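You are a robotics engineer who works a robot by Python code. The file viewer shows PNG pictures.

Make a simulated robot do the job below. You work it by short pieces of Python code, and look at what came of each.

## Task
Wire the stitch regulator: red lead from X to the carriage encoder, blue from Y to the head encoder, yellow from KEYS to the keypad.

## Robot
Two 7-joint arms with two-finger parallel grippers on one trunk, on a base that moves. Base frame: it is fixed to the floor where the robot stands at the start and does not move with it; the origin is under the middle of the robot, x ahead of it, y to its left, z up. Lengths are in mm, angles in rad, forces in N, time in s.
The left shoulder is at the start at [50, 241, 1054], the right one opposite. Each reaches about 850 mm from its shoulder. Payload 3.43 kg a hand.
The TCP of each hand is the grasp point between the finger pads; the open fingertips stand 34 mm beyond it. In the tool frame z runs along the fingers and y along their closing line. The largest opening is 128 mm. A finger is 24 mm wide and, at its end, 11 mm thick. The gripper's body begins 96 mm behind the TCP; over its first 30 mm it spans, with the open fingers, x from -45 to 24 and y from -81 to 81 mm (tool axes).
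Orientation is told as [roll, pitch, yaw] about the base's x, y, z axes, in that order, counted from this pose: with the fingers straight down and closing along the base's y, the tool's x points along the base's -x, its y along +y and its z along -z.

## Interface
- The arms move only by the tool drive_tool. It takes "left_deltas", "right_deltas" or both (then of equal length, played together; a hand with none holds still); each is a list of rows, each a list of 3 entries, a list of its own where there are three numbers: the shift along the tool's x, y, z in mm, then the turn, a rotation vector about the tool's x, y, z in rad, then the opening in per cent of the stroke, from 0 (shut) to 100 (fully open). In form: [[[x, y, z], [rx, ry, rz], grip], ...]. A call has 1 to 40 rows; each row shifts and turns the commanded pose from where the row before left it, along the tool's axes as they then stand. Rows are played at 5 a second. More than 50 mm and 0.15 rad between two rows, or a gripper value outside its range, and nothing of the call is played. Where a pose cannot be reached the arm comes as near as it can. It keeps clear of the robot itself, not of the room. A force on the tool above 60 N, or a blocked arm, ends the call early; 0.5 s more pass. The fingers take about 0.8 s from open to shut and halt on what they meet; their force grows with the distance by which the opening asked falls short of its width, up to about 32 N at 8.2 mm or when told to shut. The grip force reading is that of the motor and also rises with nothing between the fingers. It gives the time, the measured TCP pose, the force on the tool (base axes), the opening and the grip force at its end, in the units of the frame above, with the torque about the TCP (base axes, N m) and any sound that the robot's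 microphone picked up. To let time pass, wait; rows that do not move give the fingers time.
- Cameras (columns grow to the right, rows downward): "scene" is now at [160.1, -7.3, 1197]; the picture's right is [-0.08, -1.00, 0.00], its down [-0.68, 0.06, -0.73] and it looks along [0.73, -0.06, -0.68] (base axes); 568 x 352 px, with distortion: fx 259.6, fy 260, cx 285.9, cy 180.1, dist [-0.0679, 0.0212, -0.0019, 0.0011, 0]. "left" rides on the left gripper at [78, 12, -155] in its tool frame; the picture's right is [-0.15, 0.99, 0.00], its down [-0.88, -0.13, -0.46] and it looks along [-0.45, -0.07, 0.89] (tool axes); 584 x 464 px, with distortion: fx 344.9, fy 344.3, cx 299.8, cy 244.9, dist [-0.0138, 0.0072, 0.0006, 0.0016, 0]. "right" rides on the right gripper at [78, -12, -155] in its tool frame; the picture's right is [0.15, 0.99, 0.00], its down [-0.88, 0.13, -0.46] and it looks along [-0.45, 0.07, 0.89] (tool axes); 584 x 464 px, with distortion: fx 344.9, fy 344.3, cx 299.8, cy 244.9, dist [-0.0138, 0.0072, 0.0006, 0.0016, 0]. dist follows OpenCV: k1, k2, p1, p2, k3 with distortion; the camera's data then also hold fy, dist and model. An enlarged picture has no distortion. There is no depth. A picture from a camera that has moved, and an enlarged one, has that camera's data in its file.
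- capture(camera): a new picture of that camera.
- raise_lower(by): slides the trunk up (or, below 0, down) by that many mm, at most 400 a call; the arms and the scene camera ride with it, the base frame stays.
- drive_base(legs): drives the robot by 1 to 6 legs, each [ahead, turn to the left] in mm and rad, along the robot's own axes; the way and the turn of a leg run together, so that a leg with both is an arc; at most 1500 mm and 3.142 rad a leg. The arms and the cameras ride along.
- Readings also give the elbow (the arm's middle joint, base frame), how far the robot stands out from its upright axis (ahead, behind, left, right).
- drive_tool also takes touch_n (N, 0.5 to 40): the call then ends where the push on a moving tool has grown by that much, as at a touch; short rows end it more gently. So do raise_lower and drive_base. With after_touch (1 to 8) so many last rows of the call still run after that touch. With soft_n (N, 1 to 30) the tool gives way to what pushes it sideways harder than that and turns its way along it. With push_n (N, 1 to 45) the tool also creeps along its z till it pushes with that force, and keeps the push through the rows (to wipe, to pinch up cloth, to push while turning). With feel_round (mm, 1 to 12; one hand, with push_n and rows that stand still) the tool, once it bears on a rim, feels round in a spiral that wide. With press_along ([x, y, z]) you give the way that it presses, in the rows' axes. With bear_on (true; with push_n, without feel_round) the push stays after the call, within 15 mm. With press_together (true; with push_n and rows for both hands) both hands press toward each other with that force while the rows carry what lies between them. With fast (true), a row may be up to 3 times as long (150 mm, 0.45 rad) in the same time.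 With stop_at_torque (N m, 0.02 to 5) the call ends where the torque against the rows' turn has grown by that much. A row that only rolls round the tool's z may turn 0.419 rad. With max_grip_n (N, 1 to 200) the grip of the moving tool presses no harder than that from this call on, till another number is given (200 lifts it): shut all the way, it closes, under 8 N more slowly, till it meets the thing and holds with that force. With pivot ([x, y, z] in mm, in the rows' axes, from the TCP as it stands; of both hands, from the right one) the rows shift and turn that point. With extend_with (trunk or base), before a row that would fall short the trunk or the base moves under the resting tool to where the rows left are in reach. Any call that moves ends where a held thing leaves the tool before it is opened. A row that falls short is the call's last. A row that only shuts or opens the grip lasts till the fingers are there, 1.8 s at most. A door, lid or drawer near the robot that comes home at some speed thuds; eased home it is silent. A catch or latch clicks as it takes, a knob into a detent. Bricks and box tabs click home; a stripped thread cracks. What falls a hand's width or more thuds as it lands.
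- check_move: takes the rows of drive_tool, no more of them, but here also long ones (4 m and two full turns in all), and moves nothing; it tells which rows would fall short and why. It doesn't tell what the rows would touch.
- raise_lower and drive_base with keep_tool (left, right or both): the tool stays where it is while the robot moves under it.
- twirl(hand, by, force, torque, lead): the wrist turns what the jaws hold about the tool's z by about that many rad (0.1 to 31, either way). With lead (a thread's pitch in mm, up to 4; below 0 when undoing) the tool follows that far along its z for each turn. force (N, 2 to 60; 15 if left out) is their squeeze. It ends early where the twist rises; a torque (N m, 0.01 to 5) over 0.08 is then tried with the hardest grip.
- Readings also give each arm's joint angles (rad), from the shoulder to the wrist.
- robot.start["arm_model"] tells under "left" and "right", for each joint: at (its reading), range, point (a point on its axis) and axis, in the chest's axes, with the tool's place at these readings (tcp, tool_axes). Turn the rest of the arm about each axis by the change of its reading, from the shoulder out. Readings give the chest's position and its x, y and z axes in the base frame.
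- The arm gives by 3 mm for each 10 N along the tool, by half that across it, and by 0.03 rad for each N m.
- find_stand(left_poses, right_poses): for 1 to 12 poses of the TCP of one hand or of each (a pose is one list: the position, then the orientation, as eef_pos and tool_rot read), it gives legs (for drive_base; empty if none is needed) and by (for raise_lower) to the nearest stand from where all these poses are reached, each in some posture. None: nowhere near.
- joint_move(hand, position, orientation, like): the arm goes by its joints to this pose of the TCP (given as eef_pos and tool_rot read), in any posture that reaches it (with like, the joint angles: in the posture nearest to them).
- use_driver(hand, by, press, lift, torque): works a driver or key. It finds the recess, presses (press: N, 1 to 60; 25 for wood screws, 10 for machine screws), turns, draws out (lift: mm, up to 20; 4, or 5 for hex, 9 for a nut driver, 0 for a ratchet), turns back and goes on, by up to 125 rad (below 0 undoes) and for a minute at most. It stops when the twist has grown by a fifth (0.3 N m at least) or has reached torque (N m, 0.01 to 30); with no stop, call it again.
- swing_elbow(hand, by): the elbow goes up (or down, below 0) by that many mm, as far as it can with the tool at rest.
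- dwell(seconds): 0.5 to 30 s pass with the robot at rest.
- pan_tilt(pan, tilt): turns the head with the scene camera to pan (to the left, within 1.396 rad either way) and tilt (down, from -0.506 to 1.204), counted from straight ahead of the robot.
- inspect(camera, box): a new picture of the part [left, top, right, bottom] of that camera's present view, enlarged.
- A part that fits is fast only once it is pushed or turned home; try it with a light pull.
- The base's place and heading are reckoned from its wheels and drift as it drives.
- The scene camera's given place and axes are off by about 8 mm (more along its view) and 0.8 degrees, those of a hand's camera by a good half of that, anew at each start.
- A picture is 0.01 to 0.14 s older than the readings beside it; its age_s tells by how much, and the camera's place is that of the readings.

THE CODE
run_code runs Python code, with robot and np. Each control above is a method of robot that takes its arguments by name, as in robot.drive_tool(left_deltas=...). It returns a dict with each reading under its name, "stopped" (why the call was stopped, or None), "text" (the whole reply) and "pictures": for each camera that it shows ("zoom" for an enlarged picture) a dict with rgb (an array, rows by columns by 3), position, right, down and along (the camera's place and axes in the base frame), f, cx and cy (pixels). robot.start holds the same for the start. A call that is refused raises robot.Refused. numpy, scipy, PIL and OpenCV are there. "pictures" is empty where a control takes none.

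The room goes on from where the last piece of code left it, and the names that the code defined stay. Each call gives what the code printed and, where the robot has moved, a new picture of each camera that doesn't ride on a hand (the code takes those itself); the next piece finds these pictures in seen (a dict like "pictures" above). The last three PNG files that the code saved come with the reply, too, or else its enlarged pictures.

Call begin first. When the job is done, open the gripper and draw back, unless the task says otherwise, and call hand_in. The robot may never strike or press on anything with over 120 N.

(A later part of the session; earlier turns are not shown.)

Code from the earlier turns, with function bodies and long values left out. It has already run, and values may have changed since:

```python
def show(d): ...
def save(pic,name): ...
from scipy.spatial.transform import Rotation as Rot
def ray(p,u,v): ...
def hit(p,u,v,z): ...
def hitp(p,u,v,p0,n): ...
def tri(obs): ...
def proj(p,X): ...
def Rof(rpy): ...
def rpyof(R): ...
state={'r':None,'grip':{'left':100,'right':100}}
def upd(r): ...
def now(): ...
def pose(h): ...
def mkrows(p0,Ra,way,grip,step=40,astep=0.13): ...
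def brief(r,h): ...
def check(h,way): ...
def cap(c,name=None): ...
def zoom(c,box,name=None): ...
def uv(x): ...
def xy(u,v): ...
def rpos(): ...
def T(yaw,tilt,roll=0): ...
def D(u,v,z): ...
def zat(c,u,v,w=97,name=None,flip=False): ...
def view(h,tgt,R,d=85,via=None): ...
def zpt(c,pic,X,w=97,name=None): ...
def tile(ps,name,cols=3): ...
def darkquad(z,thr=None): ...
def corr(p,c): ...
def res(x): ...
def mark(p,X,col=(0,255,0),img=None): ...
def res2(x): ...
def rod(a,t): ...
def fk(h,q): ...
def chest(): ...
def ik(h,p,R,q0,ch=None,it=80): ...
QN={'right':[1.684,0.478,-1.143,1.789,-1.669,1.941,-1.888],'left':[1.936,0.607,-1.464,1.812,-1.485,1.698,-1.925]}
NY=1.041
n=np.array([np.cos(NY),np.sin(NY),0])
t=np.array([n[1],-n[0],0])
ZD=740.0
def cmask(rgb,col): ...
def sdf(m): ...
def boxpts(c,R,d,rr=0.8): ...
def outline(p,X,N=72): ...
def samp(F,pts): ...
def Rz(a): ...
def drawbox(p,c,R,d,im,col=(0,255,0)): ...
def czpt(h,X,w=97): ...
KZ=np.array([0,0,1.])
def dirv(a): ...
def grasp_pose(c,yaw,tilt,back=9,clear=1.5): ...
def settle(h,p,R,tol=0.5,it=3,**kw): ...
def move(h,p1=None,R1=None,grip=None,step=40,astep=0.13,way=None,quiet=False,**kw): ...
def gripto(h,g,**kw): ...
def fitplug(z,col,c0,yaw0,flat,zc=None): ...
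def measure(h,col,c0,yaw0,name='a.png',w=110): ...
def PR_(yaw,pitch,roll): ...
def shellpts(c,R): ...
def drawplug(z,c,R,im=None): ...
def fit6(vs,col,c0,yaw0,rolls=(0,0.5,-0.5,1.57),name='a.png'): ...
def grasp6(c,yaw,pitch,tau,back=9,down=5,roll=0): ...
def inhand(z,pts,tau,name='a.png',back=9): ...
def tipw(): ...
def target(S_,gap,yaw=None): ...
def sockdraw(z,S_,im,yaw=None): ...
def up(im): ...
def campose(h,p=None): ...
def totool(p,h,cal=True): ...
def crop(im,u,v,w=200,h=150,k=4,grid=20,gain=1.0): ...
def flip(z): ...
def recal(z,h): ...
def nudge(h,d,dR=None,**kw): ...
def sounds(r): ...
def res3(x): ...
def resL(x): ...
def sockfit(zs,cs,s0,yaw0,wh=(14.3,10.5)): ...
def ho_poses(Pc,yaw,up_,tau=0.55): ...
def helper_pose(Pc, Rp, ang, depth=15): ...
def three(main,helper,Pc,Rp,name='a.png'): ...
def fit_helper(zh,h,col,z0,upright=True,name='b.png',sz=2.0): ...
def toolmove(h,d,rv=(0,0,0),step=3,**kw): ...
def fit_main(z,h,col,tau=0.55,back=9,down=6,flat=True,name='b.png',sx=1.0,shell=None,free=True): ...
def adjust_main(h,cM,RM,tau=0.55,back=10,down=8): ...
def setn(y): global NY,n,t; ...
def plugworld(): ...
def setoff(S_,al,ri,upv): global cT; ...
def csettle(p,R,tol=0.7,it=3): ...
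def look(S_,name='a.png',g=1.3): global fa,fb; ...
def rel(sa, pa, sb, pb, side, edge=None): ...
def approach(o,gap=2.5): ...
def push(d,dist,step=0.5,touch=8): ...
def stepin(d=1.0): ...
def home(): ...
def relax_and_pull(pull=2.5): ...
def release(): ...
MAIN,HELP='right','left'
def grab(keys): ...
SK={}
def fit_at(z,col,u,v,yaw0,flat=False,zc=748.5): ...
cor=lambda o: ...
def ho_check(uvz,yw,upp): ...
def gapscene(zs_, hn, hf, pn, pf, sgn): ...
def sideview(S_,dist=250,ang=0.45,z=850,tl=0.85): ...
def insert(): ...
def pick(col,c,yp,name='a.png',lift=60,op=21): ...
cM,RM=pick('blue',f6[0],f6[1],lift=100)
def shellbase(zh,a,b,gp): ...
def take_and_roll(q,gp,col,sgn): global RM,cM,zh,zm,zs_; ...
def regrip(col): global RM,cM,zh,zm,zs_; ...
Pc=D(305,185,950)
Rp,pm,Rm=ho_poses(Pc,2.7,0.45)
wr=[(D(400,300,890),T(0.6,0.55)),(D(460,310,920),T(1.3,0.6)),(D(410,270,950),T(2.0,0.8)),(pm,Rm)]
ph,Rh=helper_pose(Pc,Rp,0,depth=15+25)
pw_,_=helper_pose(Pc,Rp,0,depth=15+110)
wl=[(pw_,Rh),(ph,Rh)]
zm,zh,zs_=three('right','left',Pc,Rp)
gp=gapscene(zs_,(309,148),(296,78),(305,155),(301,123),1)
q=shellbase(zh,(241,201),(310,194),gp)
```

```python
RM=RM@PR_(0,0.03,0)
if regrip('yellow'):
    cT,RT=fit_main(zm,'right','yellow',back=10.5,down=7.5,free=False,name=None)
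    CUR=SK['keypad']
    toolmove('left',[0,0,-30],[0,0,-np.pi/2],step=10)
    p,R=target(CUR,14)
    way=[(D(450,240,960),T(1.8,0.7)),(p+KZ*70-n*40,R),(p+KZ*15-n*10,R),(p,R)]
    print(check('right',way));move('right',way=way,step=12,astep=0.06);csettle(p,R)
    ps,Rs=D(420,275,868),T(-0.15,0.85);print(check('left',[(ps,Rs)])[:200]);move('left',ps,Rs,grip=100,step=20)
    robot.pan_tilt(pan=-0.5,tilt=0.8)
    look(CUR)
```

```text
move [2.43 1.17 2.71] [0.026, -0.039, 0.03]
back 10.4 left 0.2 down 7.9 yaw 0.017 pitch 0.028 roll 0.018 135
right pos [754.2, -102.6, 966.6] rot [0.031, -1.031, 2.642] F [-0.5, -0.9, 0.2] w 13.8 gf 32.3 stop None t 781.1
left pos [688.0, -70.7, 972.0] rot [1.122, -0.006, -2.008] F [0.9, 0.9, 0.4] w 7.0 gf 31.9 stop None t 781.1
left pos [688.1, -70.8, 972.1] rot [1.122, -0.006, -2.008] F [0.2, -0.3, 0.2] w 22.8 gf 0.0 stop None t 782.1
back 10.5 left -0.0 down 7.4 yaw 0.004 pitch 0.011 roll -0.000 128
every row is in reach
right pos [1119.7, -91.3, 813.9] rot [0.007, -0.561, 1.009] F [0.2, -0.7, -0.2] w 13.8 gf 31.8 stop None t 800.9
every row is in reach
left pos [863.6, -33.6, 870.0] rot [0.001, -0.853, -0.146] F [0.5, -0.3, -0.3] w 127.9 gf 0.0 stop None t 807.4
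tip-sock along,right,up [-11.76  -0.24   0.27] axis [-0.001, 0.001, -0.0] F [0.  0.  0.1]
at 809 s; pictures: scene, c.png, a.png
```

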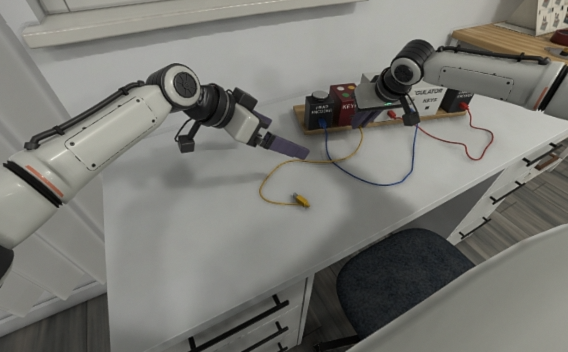

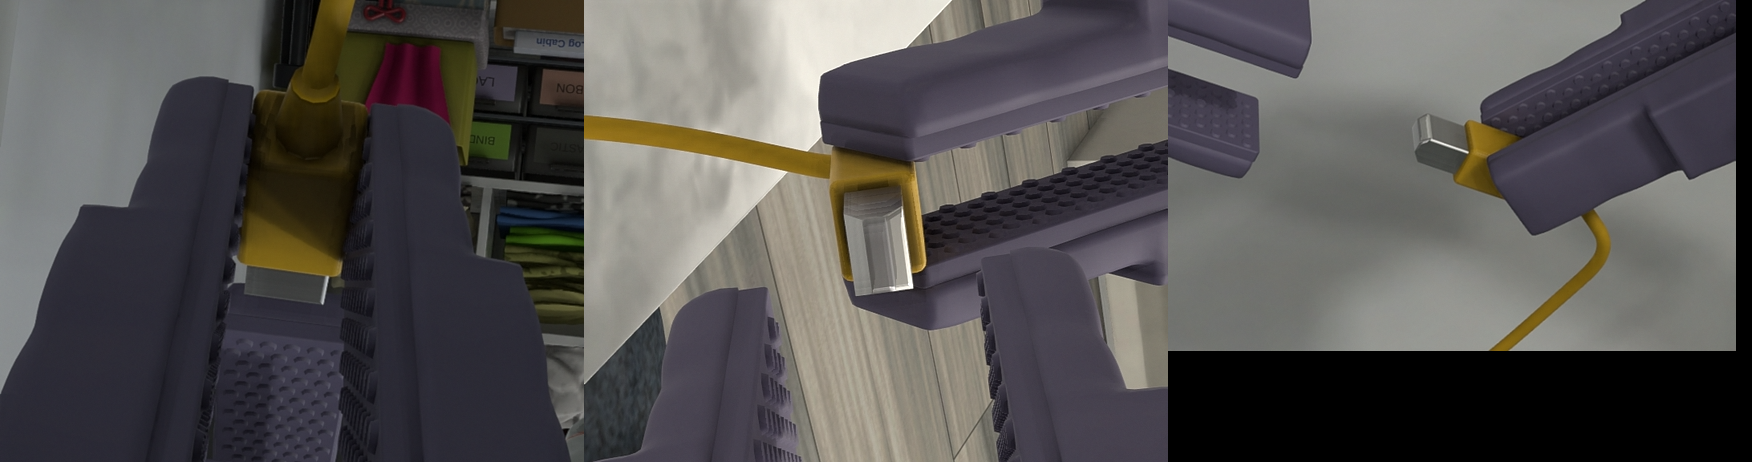

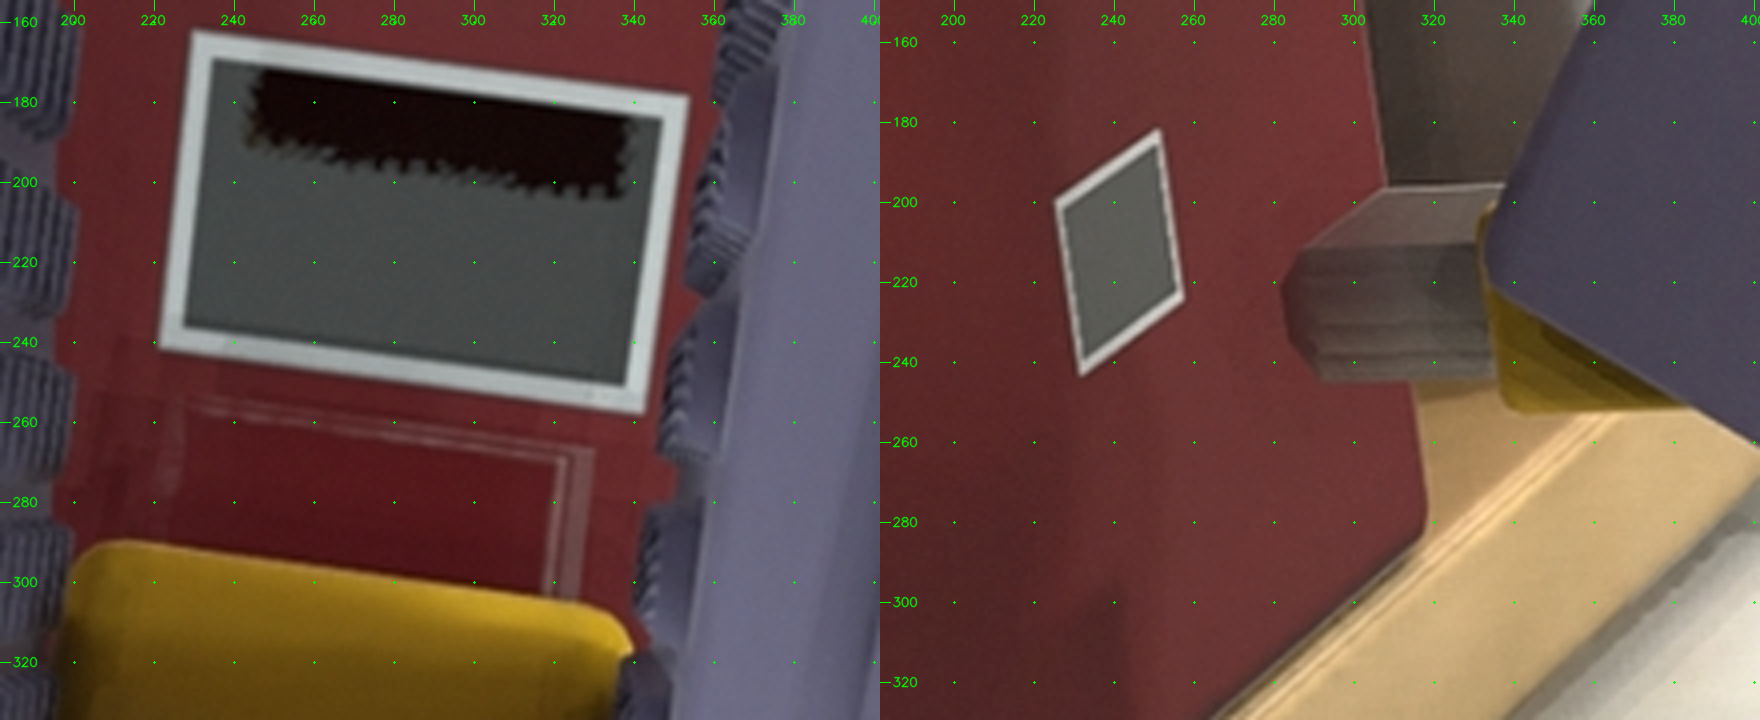

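```python
o=rel((229.5,162),(224.5,252.5),(225,199.5),(288,211.5),-1,edge=((292,245),(335,243.8)))
setoff(CUR,*o);nudge(MAIN,n*(-3-o[0])-t*o[1]*0.8-KZ*o[2]*0.85);look(CUR)
```

```text
offset along,right,up [-12.55   0.01  -1.97] err 0.15 0.03
nose-up -0.025
tip-sock along,right,up [-4.93  0.06 -0.71] axis [-0.002, 0.001, -0.001] F [ 0.5 -0.1  0.6]
at 811 s; pictures: scene, a.png
```

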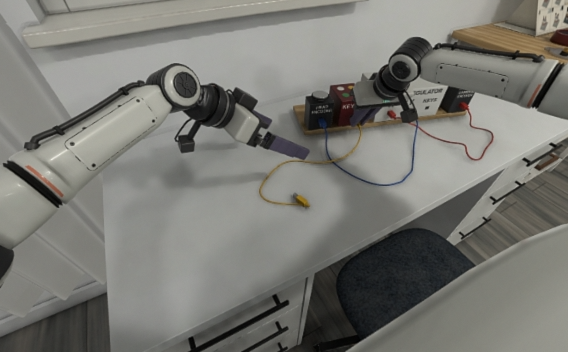

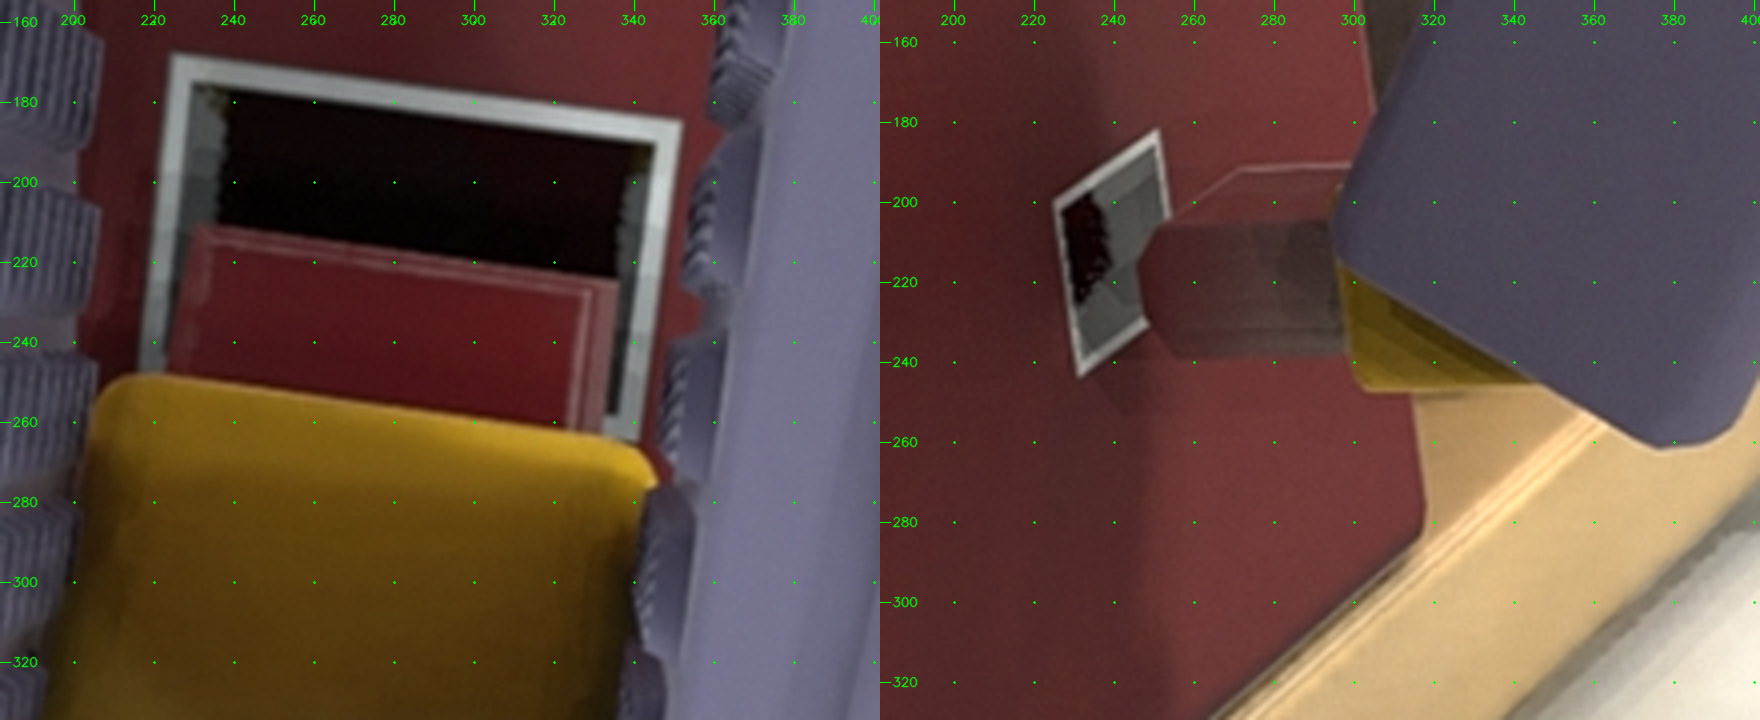

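```python
o=rel((224,167.5),(230.5,210),(225,199.5),(252,205.3),-1,edge=((303,247.5),(346,245.5)))
setoff(CUR,*o)
r_=tipw()-campose(MAIN)[0];rv=t*0.028
nudge(MAIN,-np.cross(rv,r_)-t*o[1]-KZ*(o[2]-0.2),rv);look(CUR)
```

```text
offset along,right,up [-3.76  0.23 -0.57] err 0.43 0.39
nose-up -0.043
tip-sock along,right,up [-3.57  0.01  0.12] axis [-0.0, -0.0, 0.024] F [-0.3  0.1 -0.1]
at 812 s; pictures: scene, a.png
```

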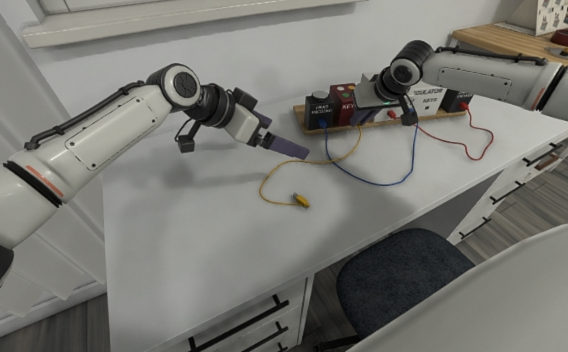

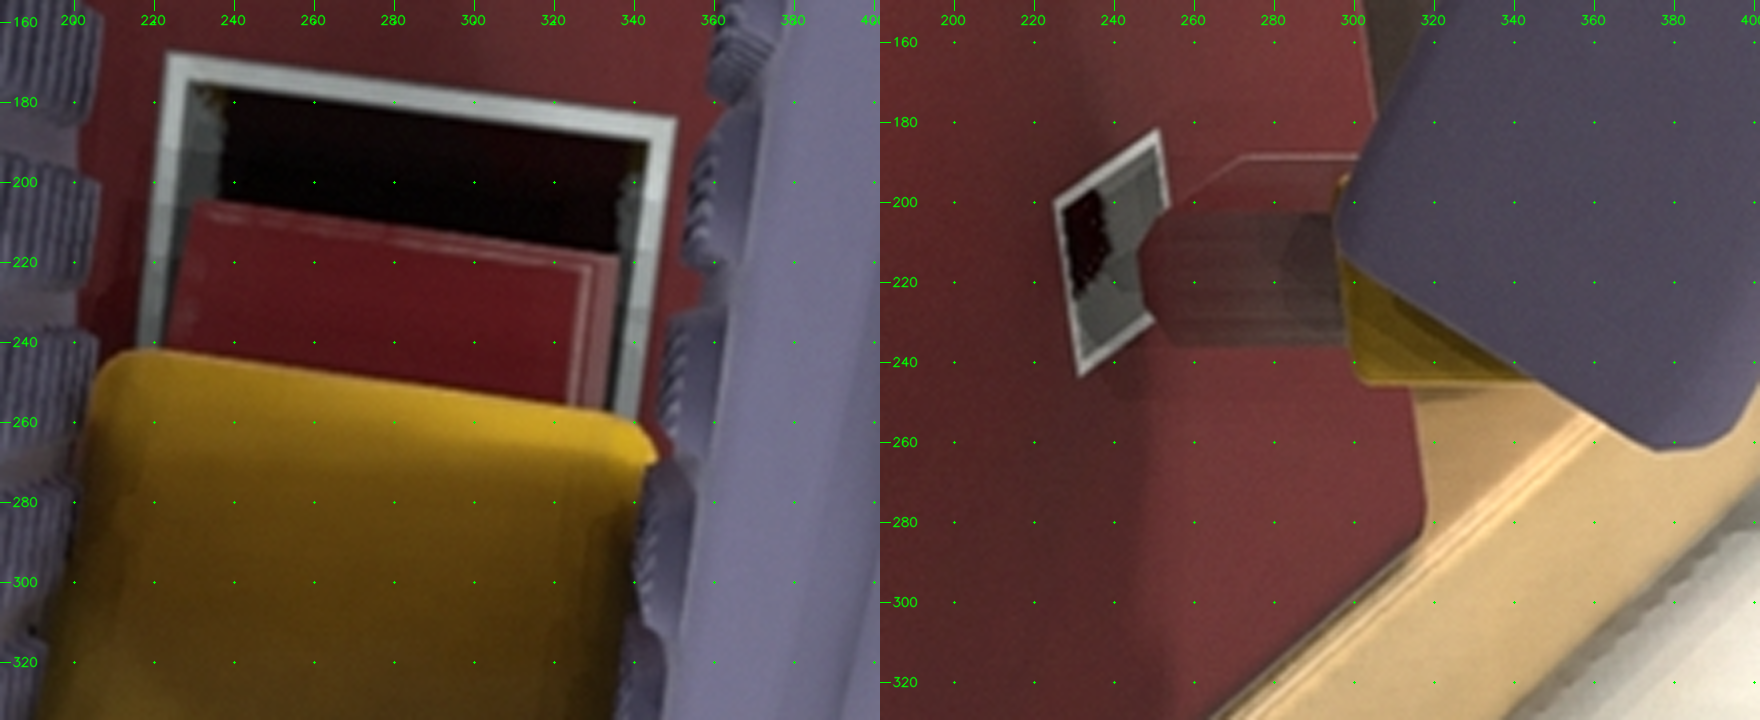

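```python
o=rel((223,167.5),(230.5,203.7),(225,199.5),(252.5,202.7),-1)
setoff(CUR,*o);nudge(MAIN,n*1.0-t*o[1]-KZ*(o[2]-0.3))
insert()
```

```text
offset along,right,up [-3.91  0.26  0.11] err 0.45 0.33
tip [ 2.4 -0.3 -0.7] F [-2.4  1.3 -0.1] []
tip [ 9.8 -0.2 -0.1] F [-8.1 -0.   2.7] []
tip [11.4  0.9  0.2] F [-7.9 -0.2  2.8] []
tip [12.5  0.6 -0.2] F [-8.1 -0.3  2.7] ['heard: snap']
tip [13.   0.6 -0.2] F [-8.7 -0.2  3. ] []
tip [13.  -0.4 -0.8] F [-11.7  -0.8   2.4] []
tip [13.3  1.2 -0.9] F [-13.5  -1.1   2.7] []
pull: tip [13.9  1.8  0.8] F [ 2.6  0.8 -0.2]
tip-sock along,right,up [13.93  1.8   0.78] axis [0.0, -0.0, 0.026] F [ 3.   0.7 -0. ]
at 832 s; pictures: scene, a.png
```

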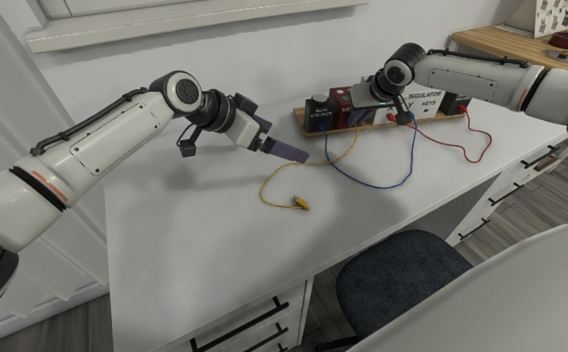

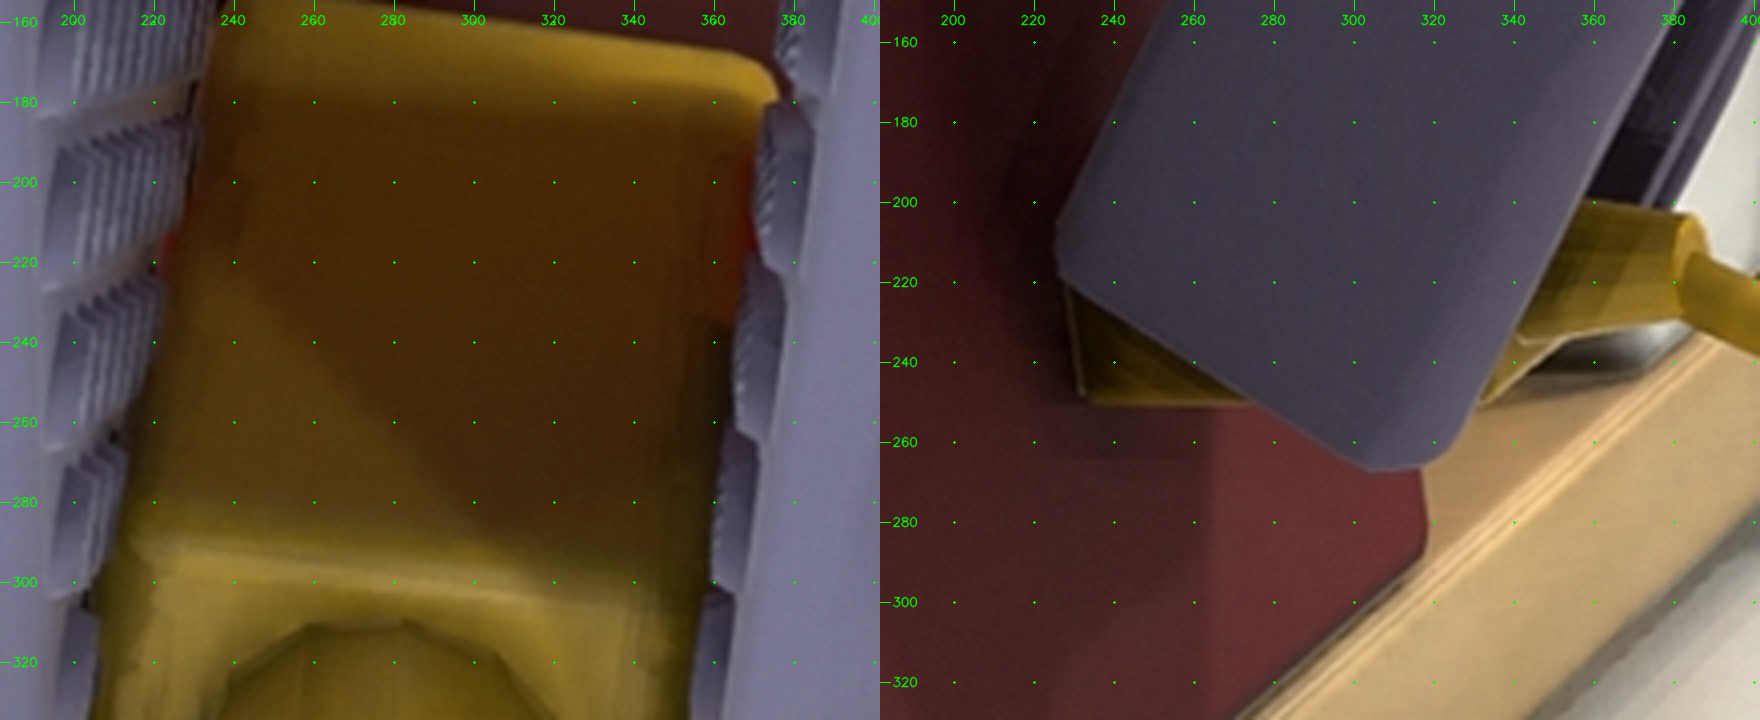

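```python
release()
zl=flip(czpt('left',CUR-n*20-t*30,130))
pw_,Rh=helper_pose(Pc,Rp,0,depth=15+160)
move('left',way=[(D(250,230,950),T(-0.3,0.95)),(pw_,Rh)],grip=18)
S8=cap('scene');g=hit(S8,301,202,750);print(uv(g))
zoom('scene',[230,110,430,240],'b.png')
vs=[]
move('right',way=[(D(540,220,920),T(1.1,0.4))],grip=45,quiet=True)
for yw,tl in((1.0,0.15),(2.0,0.4)):
    R=T(yw,tl);p=g-R[:,2]*95;print(check('right',[(p,R)])[:200]);move('right',p,R,quiet=True);now();vs.append(czpt('right',g,140))
tile([zl]+vs,'a.png');print(state['r']['right_joint angles'])
```

```text
right pos [1134.2, -69.9, 819.4] rot [0.003, -0.586, 1.009] F [0.7, -0.1, -0.4] w 28.9 gf 0.1 stop None t 833.5
[]
right pos [1101.9, -121.2, 899.2] rot [0.003, -0.586, 1.009] F [0.4, -0.1, -0.3] w 28.9 gf 0.0 stop None t 836.2
[]
  !! short by 5.6 [1.332, 0.656, -0.925, 1.419, 2.234, -1.389, -0.946]
left pos [558.8, -3.8, 1043.6] rot [-0.013, -1.119, -0.429] F [-0.5, 0.8, 0.4] w 22.8 gf 0.1 stop None t 838.4
[432.6  182.35]
every row is in reach
every row is in reach
  !! short by 5.8 [1.351, 1.319, -1.339, 2.115, 1.504, -1.223, 0.075]
[1.351, 1.319, -1.339, 2.117, 1.503, -1.223, 0.079]
at 844 s; pictures: scene, b.png, a.png
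```

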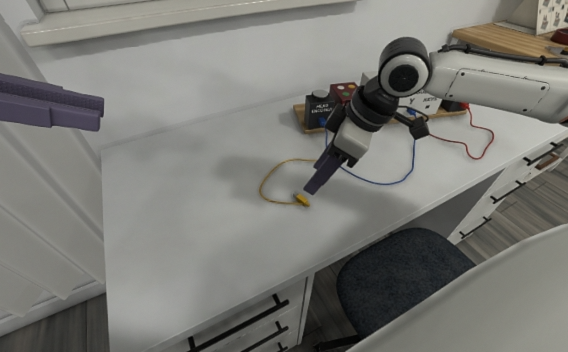

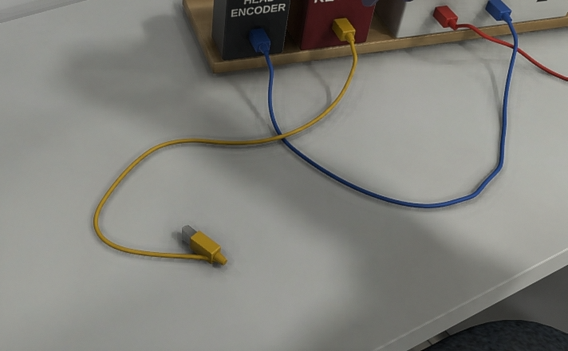

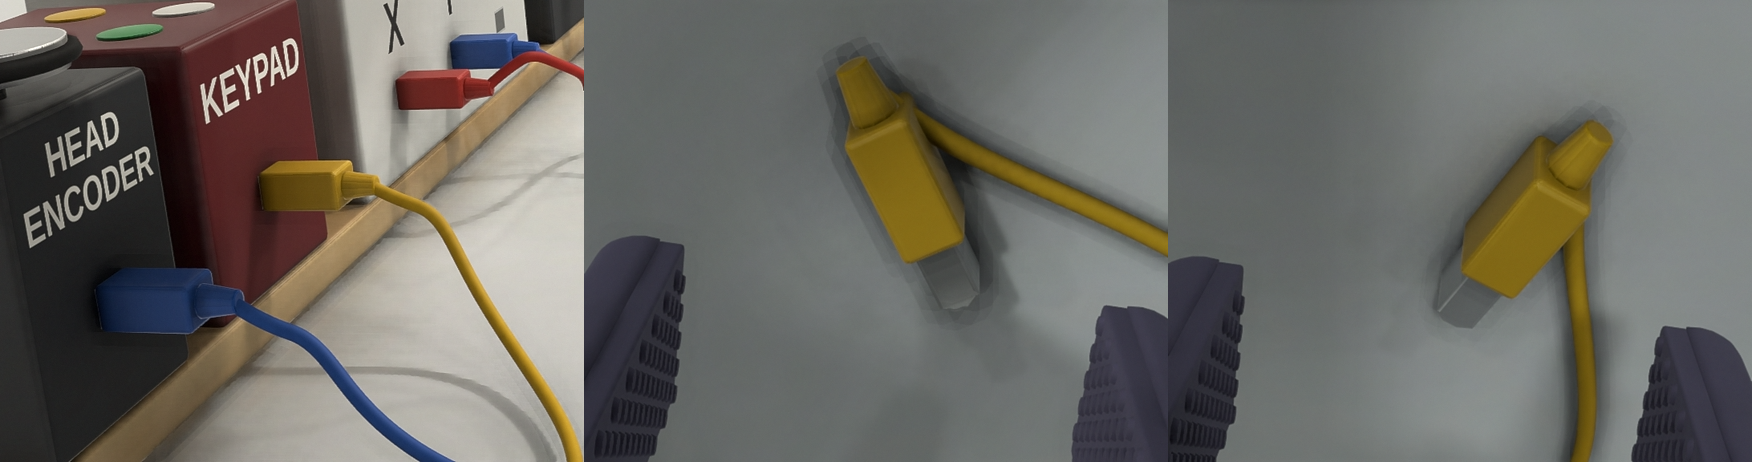

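```python
f6=fit6(vs,'yellow',hit(vs[0],905-584,185,749),1.5,rolls=(1.57,0,1.1,2.0),name='a.png')
c=f6[0];R=T(f6[1],0);p=np.array([c[0],c[1],ZD+34+6.5])+dirv(f6[1])*6
way=[(p+KZ*30,R)];print(check('right',way))
move('right',way=way,grip=18);settle('right',p+KZ*30,R,it=2,tol=1)
z1=czpt('right',c,130);tile([z1],'b.png')
```

```text
costs [(212, np.float64(1.56)), (223, np.float64(1.55)), (398, np.float64(-0.11)), (439, np.float64(1.22))]
c [ 842.28 -134.34  749.82] uv [426.93 171.76] yaw 1.571 pitch 0.021 roll 1.563
every row is in reach
right pos [841.4, -130.1, 809.7] rot [-0.003, -0.002, 1.569] F [0.0, 0.0, 0.4] w 22.9 gf 0.0 stop None t 845.4
at 847 s; pictures: scene, a.png, b.png
```

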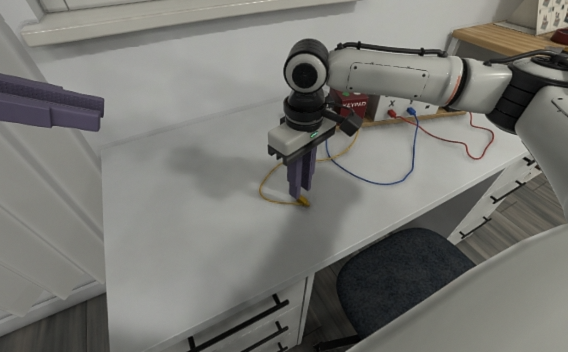

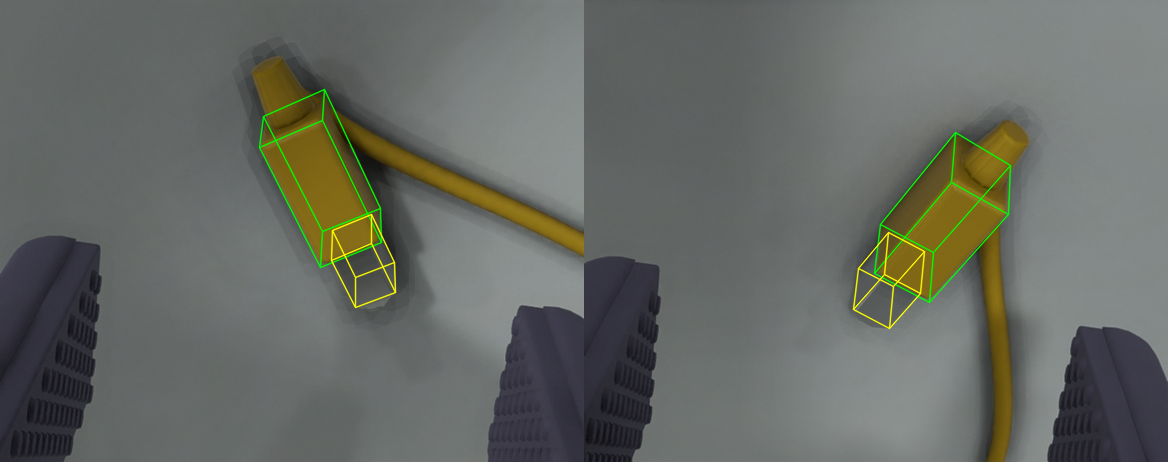

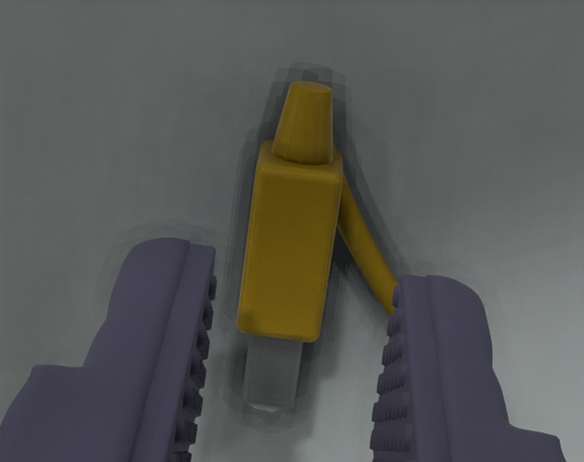

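```python
move('right',p+KZ*5,R,step=7,quiet=True);move('right',p,R,step=1.5,touch_n=3)
gripto('right',0)
z1=czpt('right',c,130)
R2=T(-0.15,0);p2=D(490,165,ZD+34+6.5)
way=[(p+KZ*14,R),(D(455,160,795),T(0.6,0)),(p2+KZ*14,R2),(p2+KZ*0.5,R2)];print(check('right',way))
move('right',way=way,step=6,astep=0.07)
z2=zat('right',290,200,200)
gripto('right',22)
move('right',p2+KZ*60,R2,step=12,quiet=True)
g=np.array([p2[0],p2[1],749])-dirv(-0.15)*6
move('right',g+KZ*95,T(0.9,0.05),grip=45,quiet=True);now()
vs=[czpt('right',g,150)]
R=T(-0.1,0.35);p=g-R[:,2]*90;print(check('right',[(p,R)])[:200]);move('right',p,R,quiet=True);now();vs.append(czpt('right',g,150))
tile([z1,z2]+vs,'a.png',2)
```

```text
right pos [842.2, -127.9, 782.6] rot [0.002, 0.002, 1.573] F [1.0, -0.8, 0.0] w 22.9 gf 0.1 stop None t 849.9
right pos [842.2, -127.9, 782.5] rot [0.002, 0.002, 1.573] F [-0.4, 0.0, -0.8] w 11.3 gf 31.9 stop None t 850.9
every row is in reach
right pos [901.6, -158.4, 779.8] rot [0.002, 0.003, -0.151] F [0.9, -0.6, 2.1] w 11.3 gf 31.9 stop None t 857.5
right pos [900.7, -157.6, 777.6] rot [0.002, 0.003, -0.151] F [-0.4, 0.0, -0.3] w 28.3 gf 0.1 stop None t 858.5
every row is in reach
at 866 s; pictures: scene, a.png
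```

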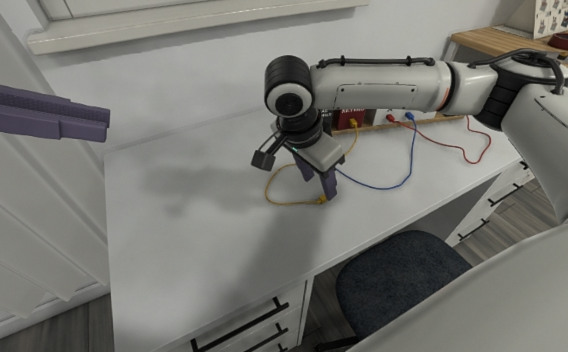

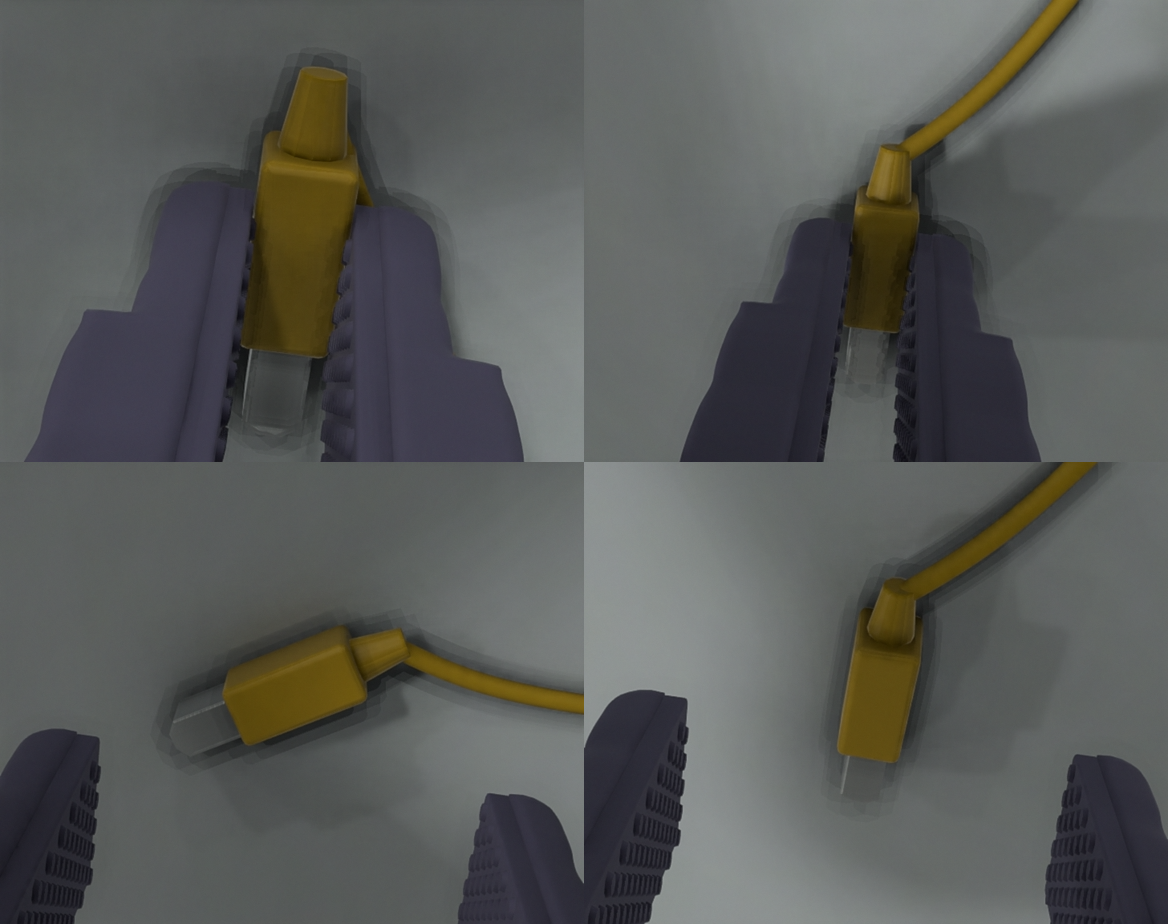

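```python
f6=fit6(vs,'yellow',hit(vs[0],295,685-462,749),-0.12,rolls=(1.57,0),name=None)
res_=pick('yellow',f6[0],f6[1],lift=80,name='b.png')
if res_ is not None and 10<state['r']['right_gripper_width']<13:
    wr=[(D(510,200,920),T(0.6,0.55)),(D(480,230,960),T(1.3,0.6)),(D(410,240,970),T(2.0,0.8)),(pm,Rm)];print(check('right',wr))
    move('right',way=wr,step=15,astep=0.07);settle('right',pm,Rm,it=2,tol=1)
    ph,Rh=helper_pose(Pc,Rp,0,depth=15+25)
    move('left',ph,Rh,step=15,grip=18);settle('left',ph,Rh,it=2,tol=1)
    robot.pan_tilt(pan=-0.25,tilt=0.7)
    zm,zh,zs_=three('right','left',Pc,Rp)
```

```text
costs [(132, np.float64(1.56)), (360, np.float64(0.09))]
c [ 893.92 -157.52  748.42] uv [482.89 163.19] yaw -0.134 pitch 0.015 roll 1.558
right pos [879.0, -155.0, 776.2] rot [0.002, -0.548, -0.135] F [0.6, 0.8, 0.9] w 11.2 gf 32.1 stop None t 871.0
right pos [879.7, -157.2, 855.2] rot [0.002, -0.546, -0.135] F [0.0, -0.2, 0.7] w 11.2 gf 32.0 stop None t 872.8
back 10.2 left 0.1 down 3.5 yaw 0.018 pitch -0.427 roll -0.001 167
every row is in reach
right pos [752.1, -98.1, 970.7] rot [-0.002, -1.0, 2.701] F [0.5, 0.4, -0.7] w 11.2 gf 32.2 stop None t 882.8
left pos [666.4, -60.6, 978.9] rot [-0.008, -1.121, -0.435] F [0.2, -0.2, 0.0] w 22.8 gf 0.1 stop None t 887.7
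at 891 s; pictures: scene, b.png, a.png
```

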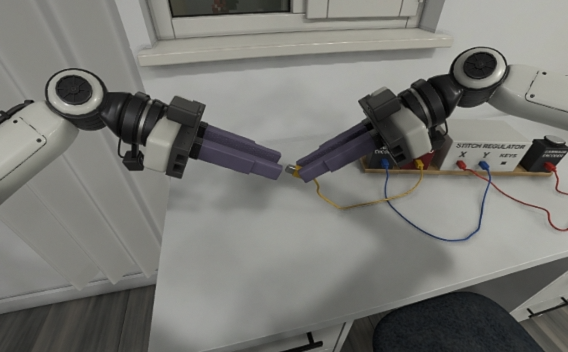

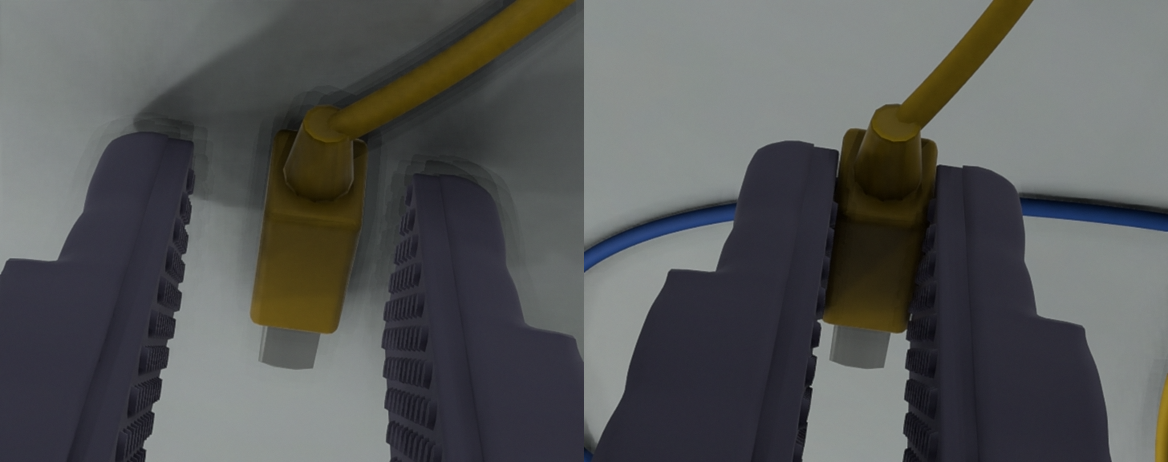

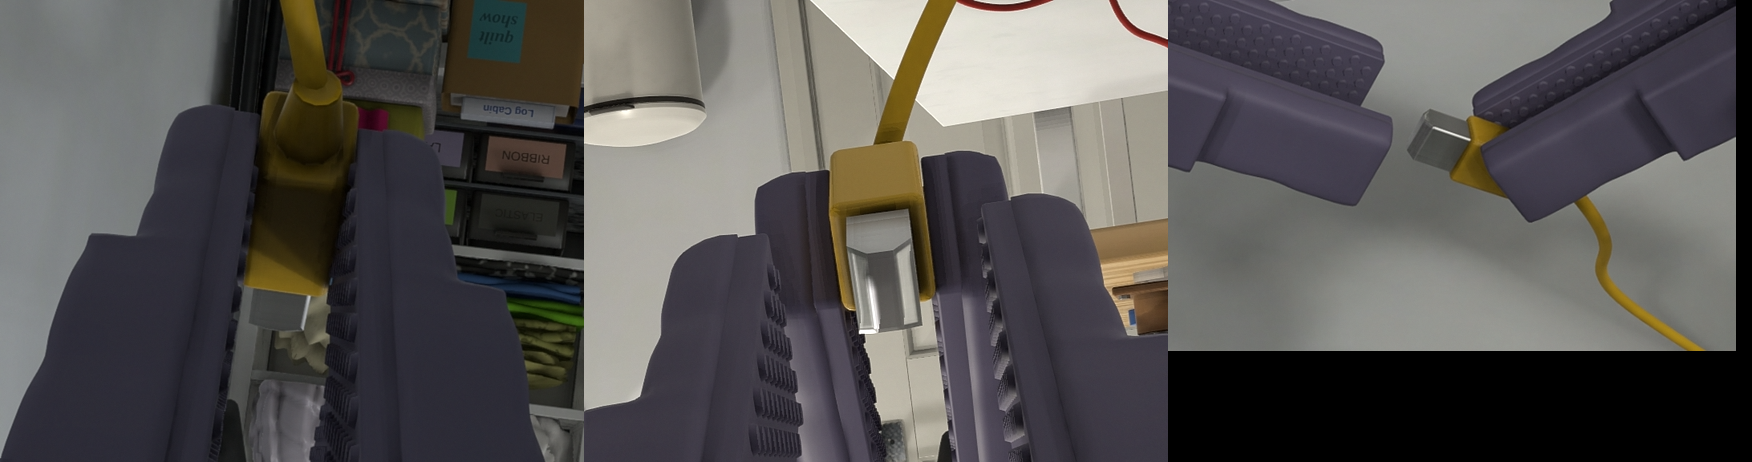

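```python
gp=gapscene(zs_,(223,116),(215,53),(305,147),(301,116),1)
q=shellbase(zh,(262,215),(324,209),gp)
toolmove('left',[q[0]*0.5,q[1],gp-15]);toolmove('left',[0,0,11.5],step=2,touch_n=3)
zm,zh,zs_=three('right','left',Pc,Rp)
```

```text
gap 26.7 helper above 0.5
shell base [-2.2  -0.33 60.72]
at 894 s; pictures: scene, a.png
```

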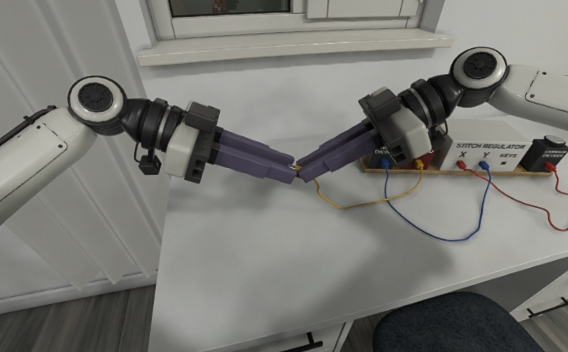

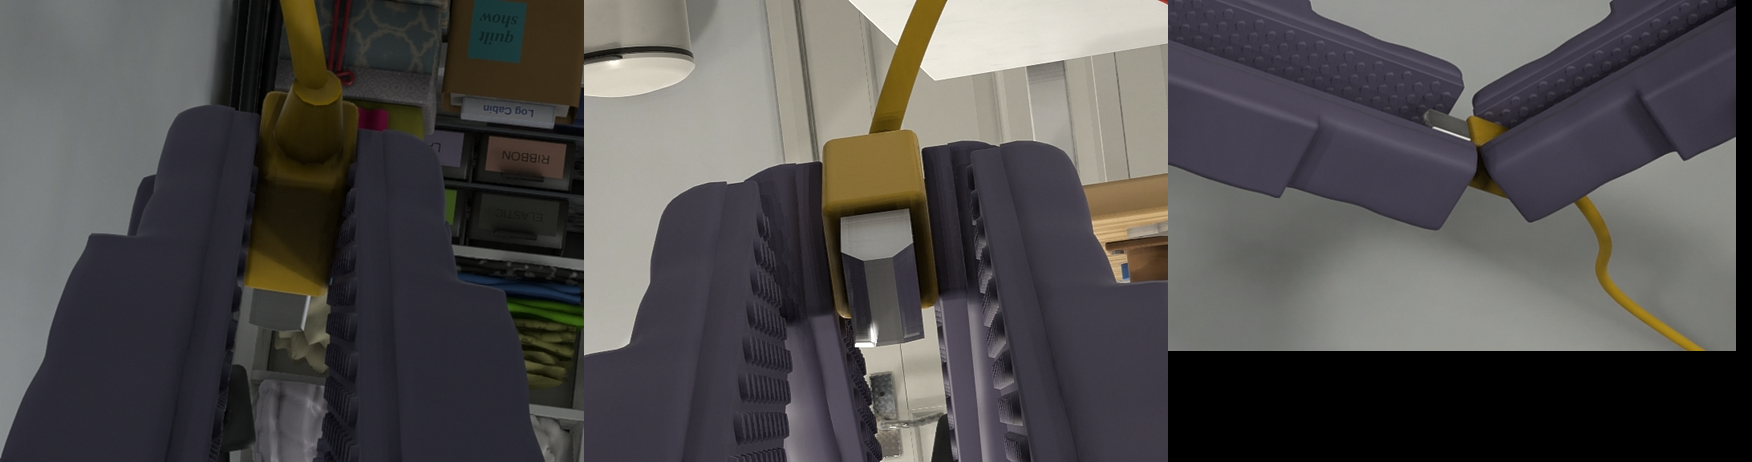

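```python
gp=gapscene(zs_,(308,146),(295,77),(305,147),(301,116),1)
q=shellbase(zh,(256,217),(325,209),gp)
take_and_roll(q,gp,'yellow',1)
```

```text
gap 3.4 helper above 0.7
shell base [-1.14  0.51 37.42]
left pos [688.9, -69.9, 973.0] rot [-0.012, -1.121, -0.431] F [0.1, -0.8, -1.0] w 6.8 gf 31.9 stop None t 895.8
right pos [752.5, -101.2, 970.8] rot [-0.004, -1.003, 2.703] F [0.4, 1.2, 0.3] w 11.2 gf 32.1 stop None t 895.8
right pos [752.4, -101.2, 970.8] rot [-0.004, -1.003, 2.703] F [-0.2, 0.8, -0.1] w 33.2 gf 0.0 stop None t 896.8
every row is in reach
[1.126, 0.349, -0.887, 1.515, 1.871, -1.204, -2.361] [249.6, -99.5, 952.9]
back 10.6 left -0.6 down 6.4 yaw -0.003 pitch -0.020 roll 0.016 121
at 905 s; pictures: scene, a.png, b.png
```

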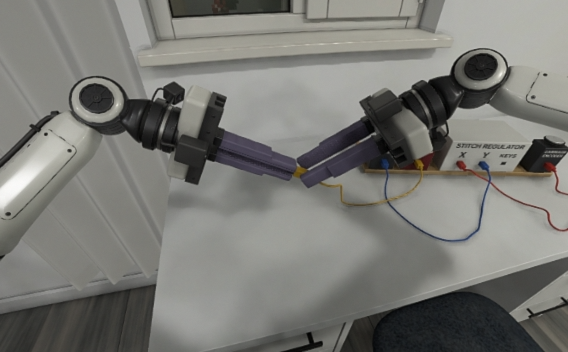

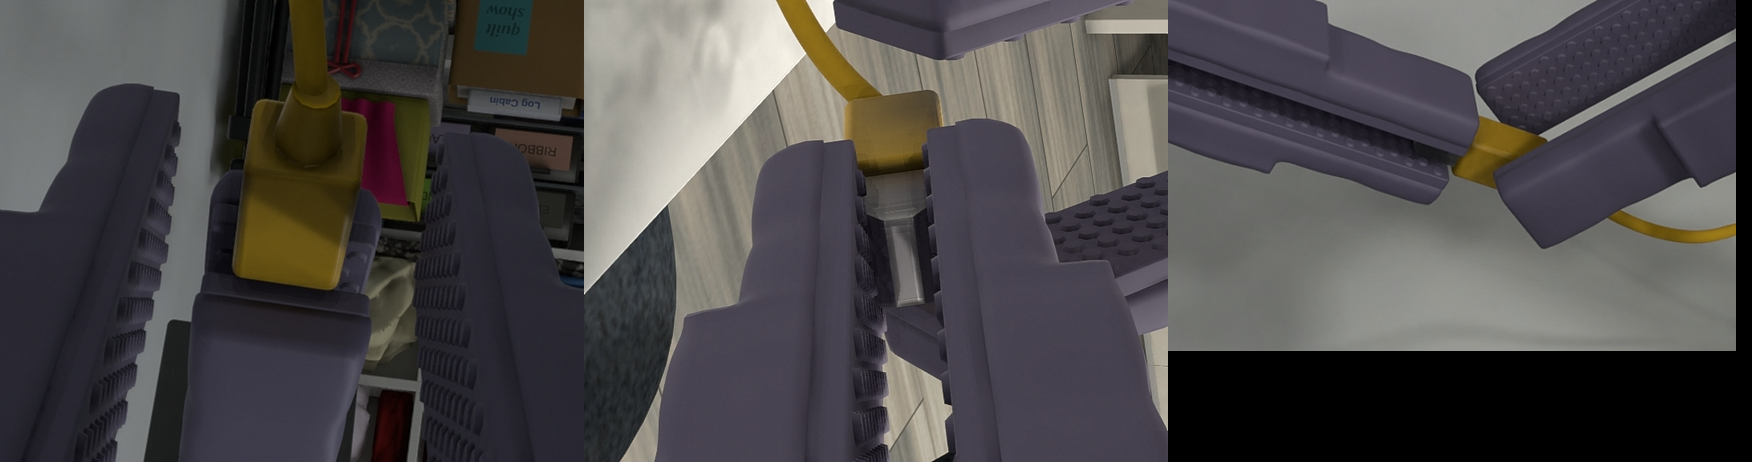

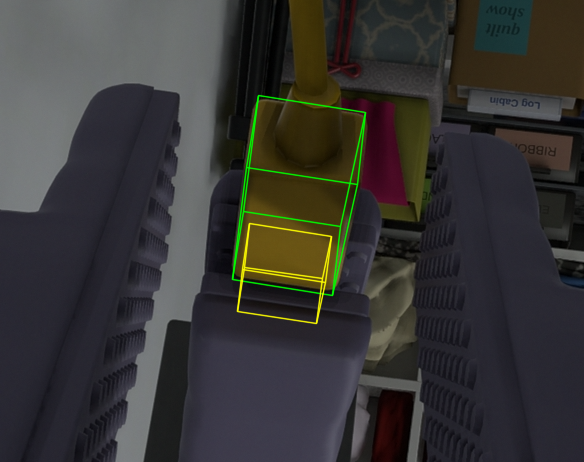

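```python
for tau in(0.55,0.65,0.72):
    R=T(NY,tau);p=SK['KEYS']+n*(13-25.5-9)-KZ*8-R@np.array([12,0,34.]);print(tau,ik('right',p,R,QN['right']))
TAU=0.7
Rn=RM@T(0,TAU);pn=cM+RM@np.array([-9.3,0,-8.3])-Rn@np.array([12,0,34.]);rv=Rot.from_matrix(Rn).as_rotvec();print(pn,rv)
toolmove('right',pn,rv,step=1.5)
zm,zh,zs_=three('right','left',Pc,Rp)
cM,RM=fit_main(zm,'right','yellow',tau=TAU,back=9.3,down=8.3)
```

```text
0.55 (array([ 1.25,  1.16, -1.14,  0.53,  1.62, -1.02, -0.45]), np.float64(6.75988460963934e-13), np.float64(0.49643428205159756), array([1028.05, -465.17, 1033.8 ]))
0.65 (array([ 1.14,  1.29, -1.17,  0.75,  1.73, -0.86, -0.38]), np.float64(2.021955074542941e-13), np.float64(0.7129182515658267), array([1032.26, -506.08, 1033.63]))
0.72 (array([ 1.07,  1.36, -1.19,  0.85,  1.81, -0.73, -0.37]), np.float64(4.767768393999348e-13), np.float64(0.8157659874730476), array([1032.66, -526.61, 1036.56]))
[ 5.71 -0.94  0.99] [-0.01 -0.17  0.01]
back 9.1 left -1.8 down 8.5 yaw 0.022 pitch 0.021 roll -0.009 105
at 907 s; pictures: scene, a.png, b.png
```

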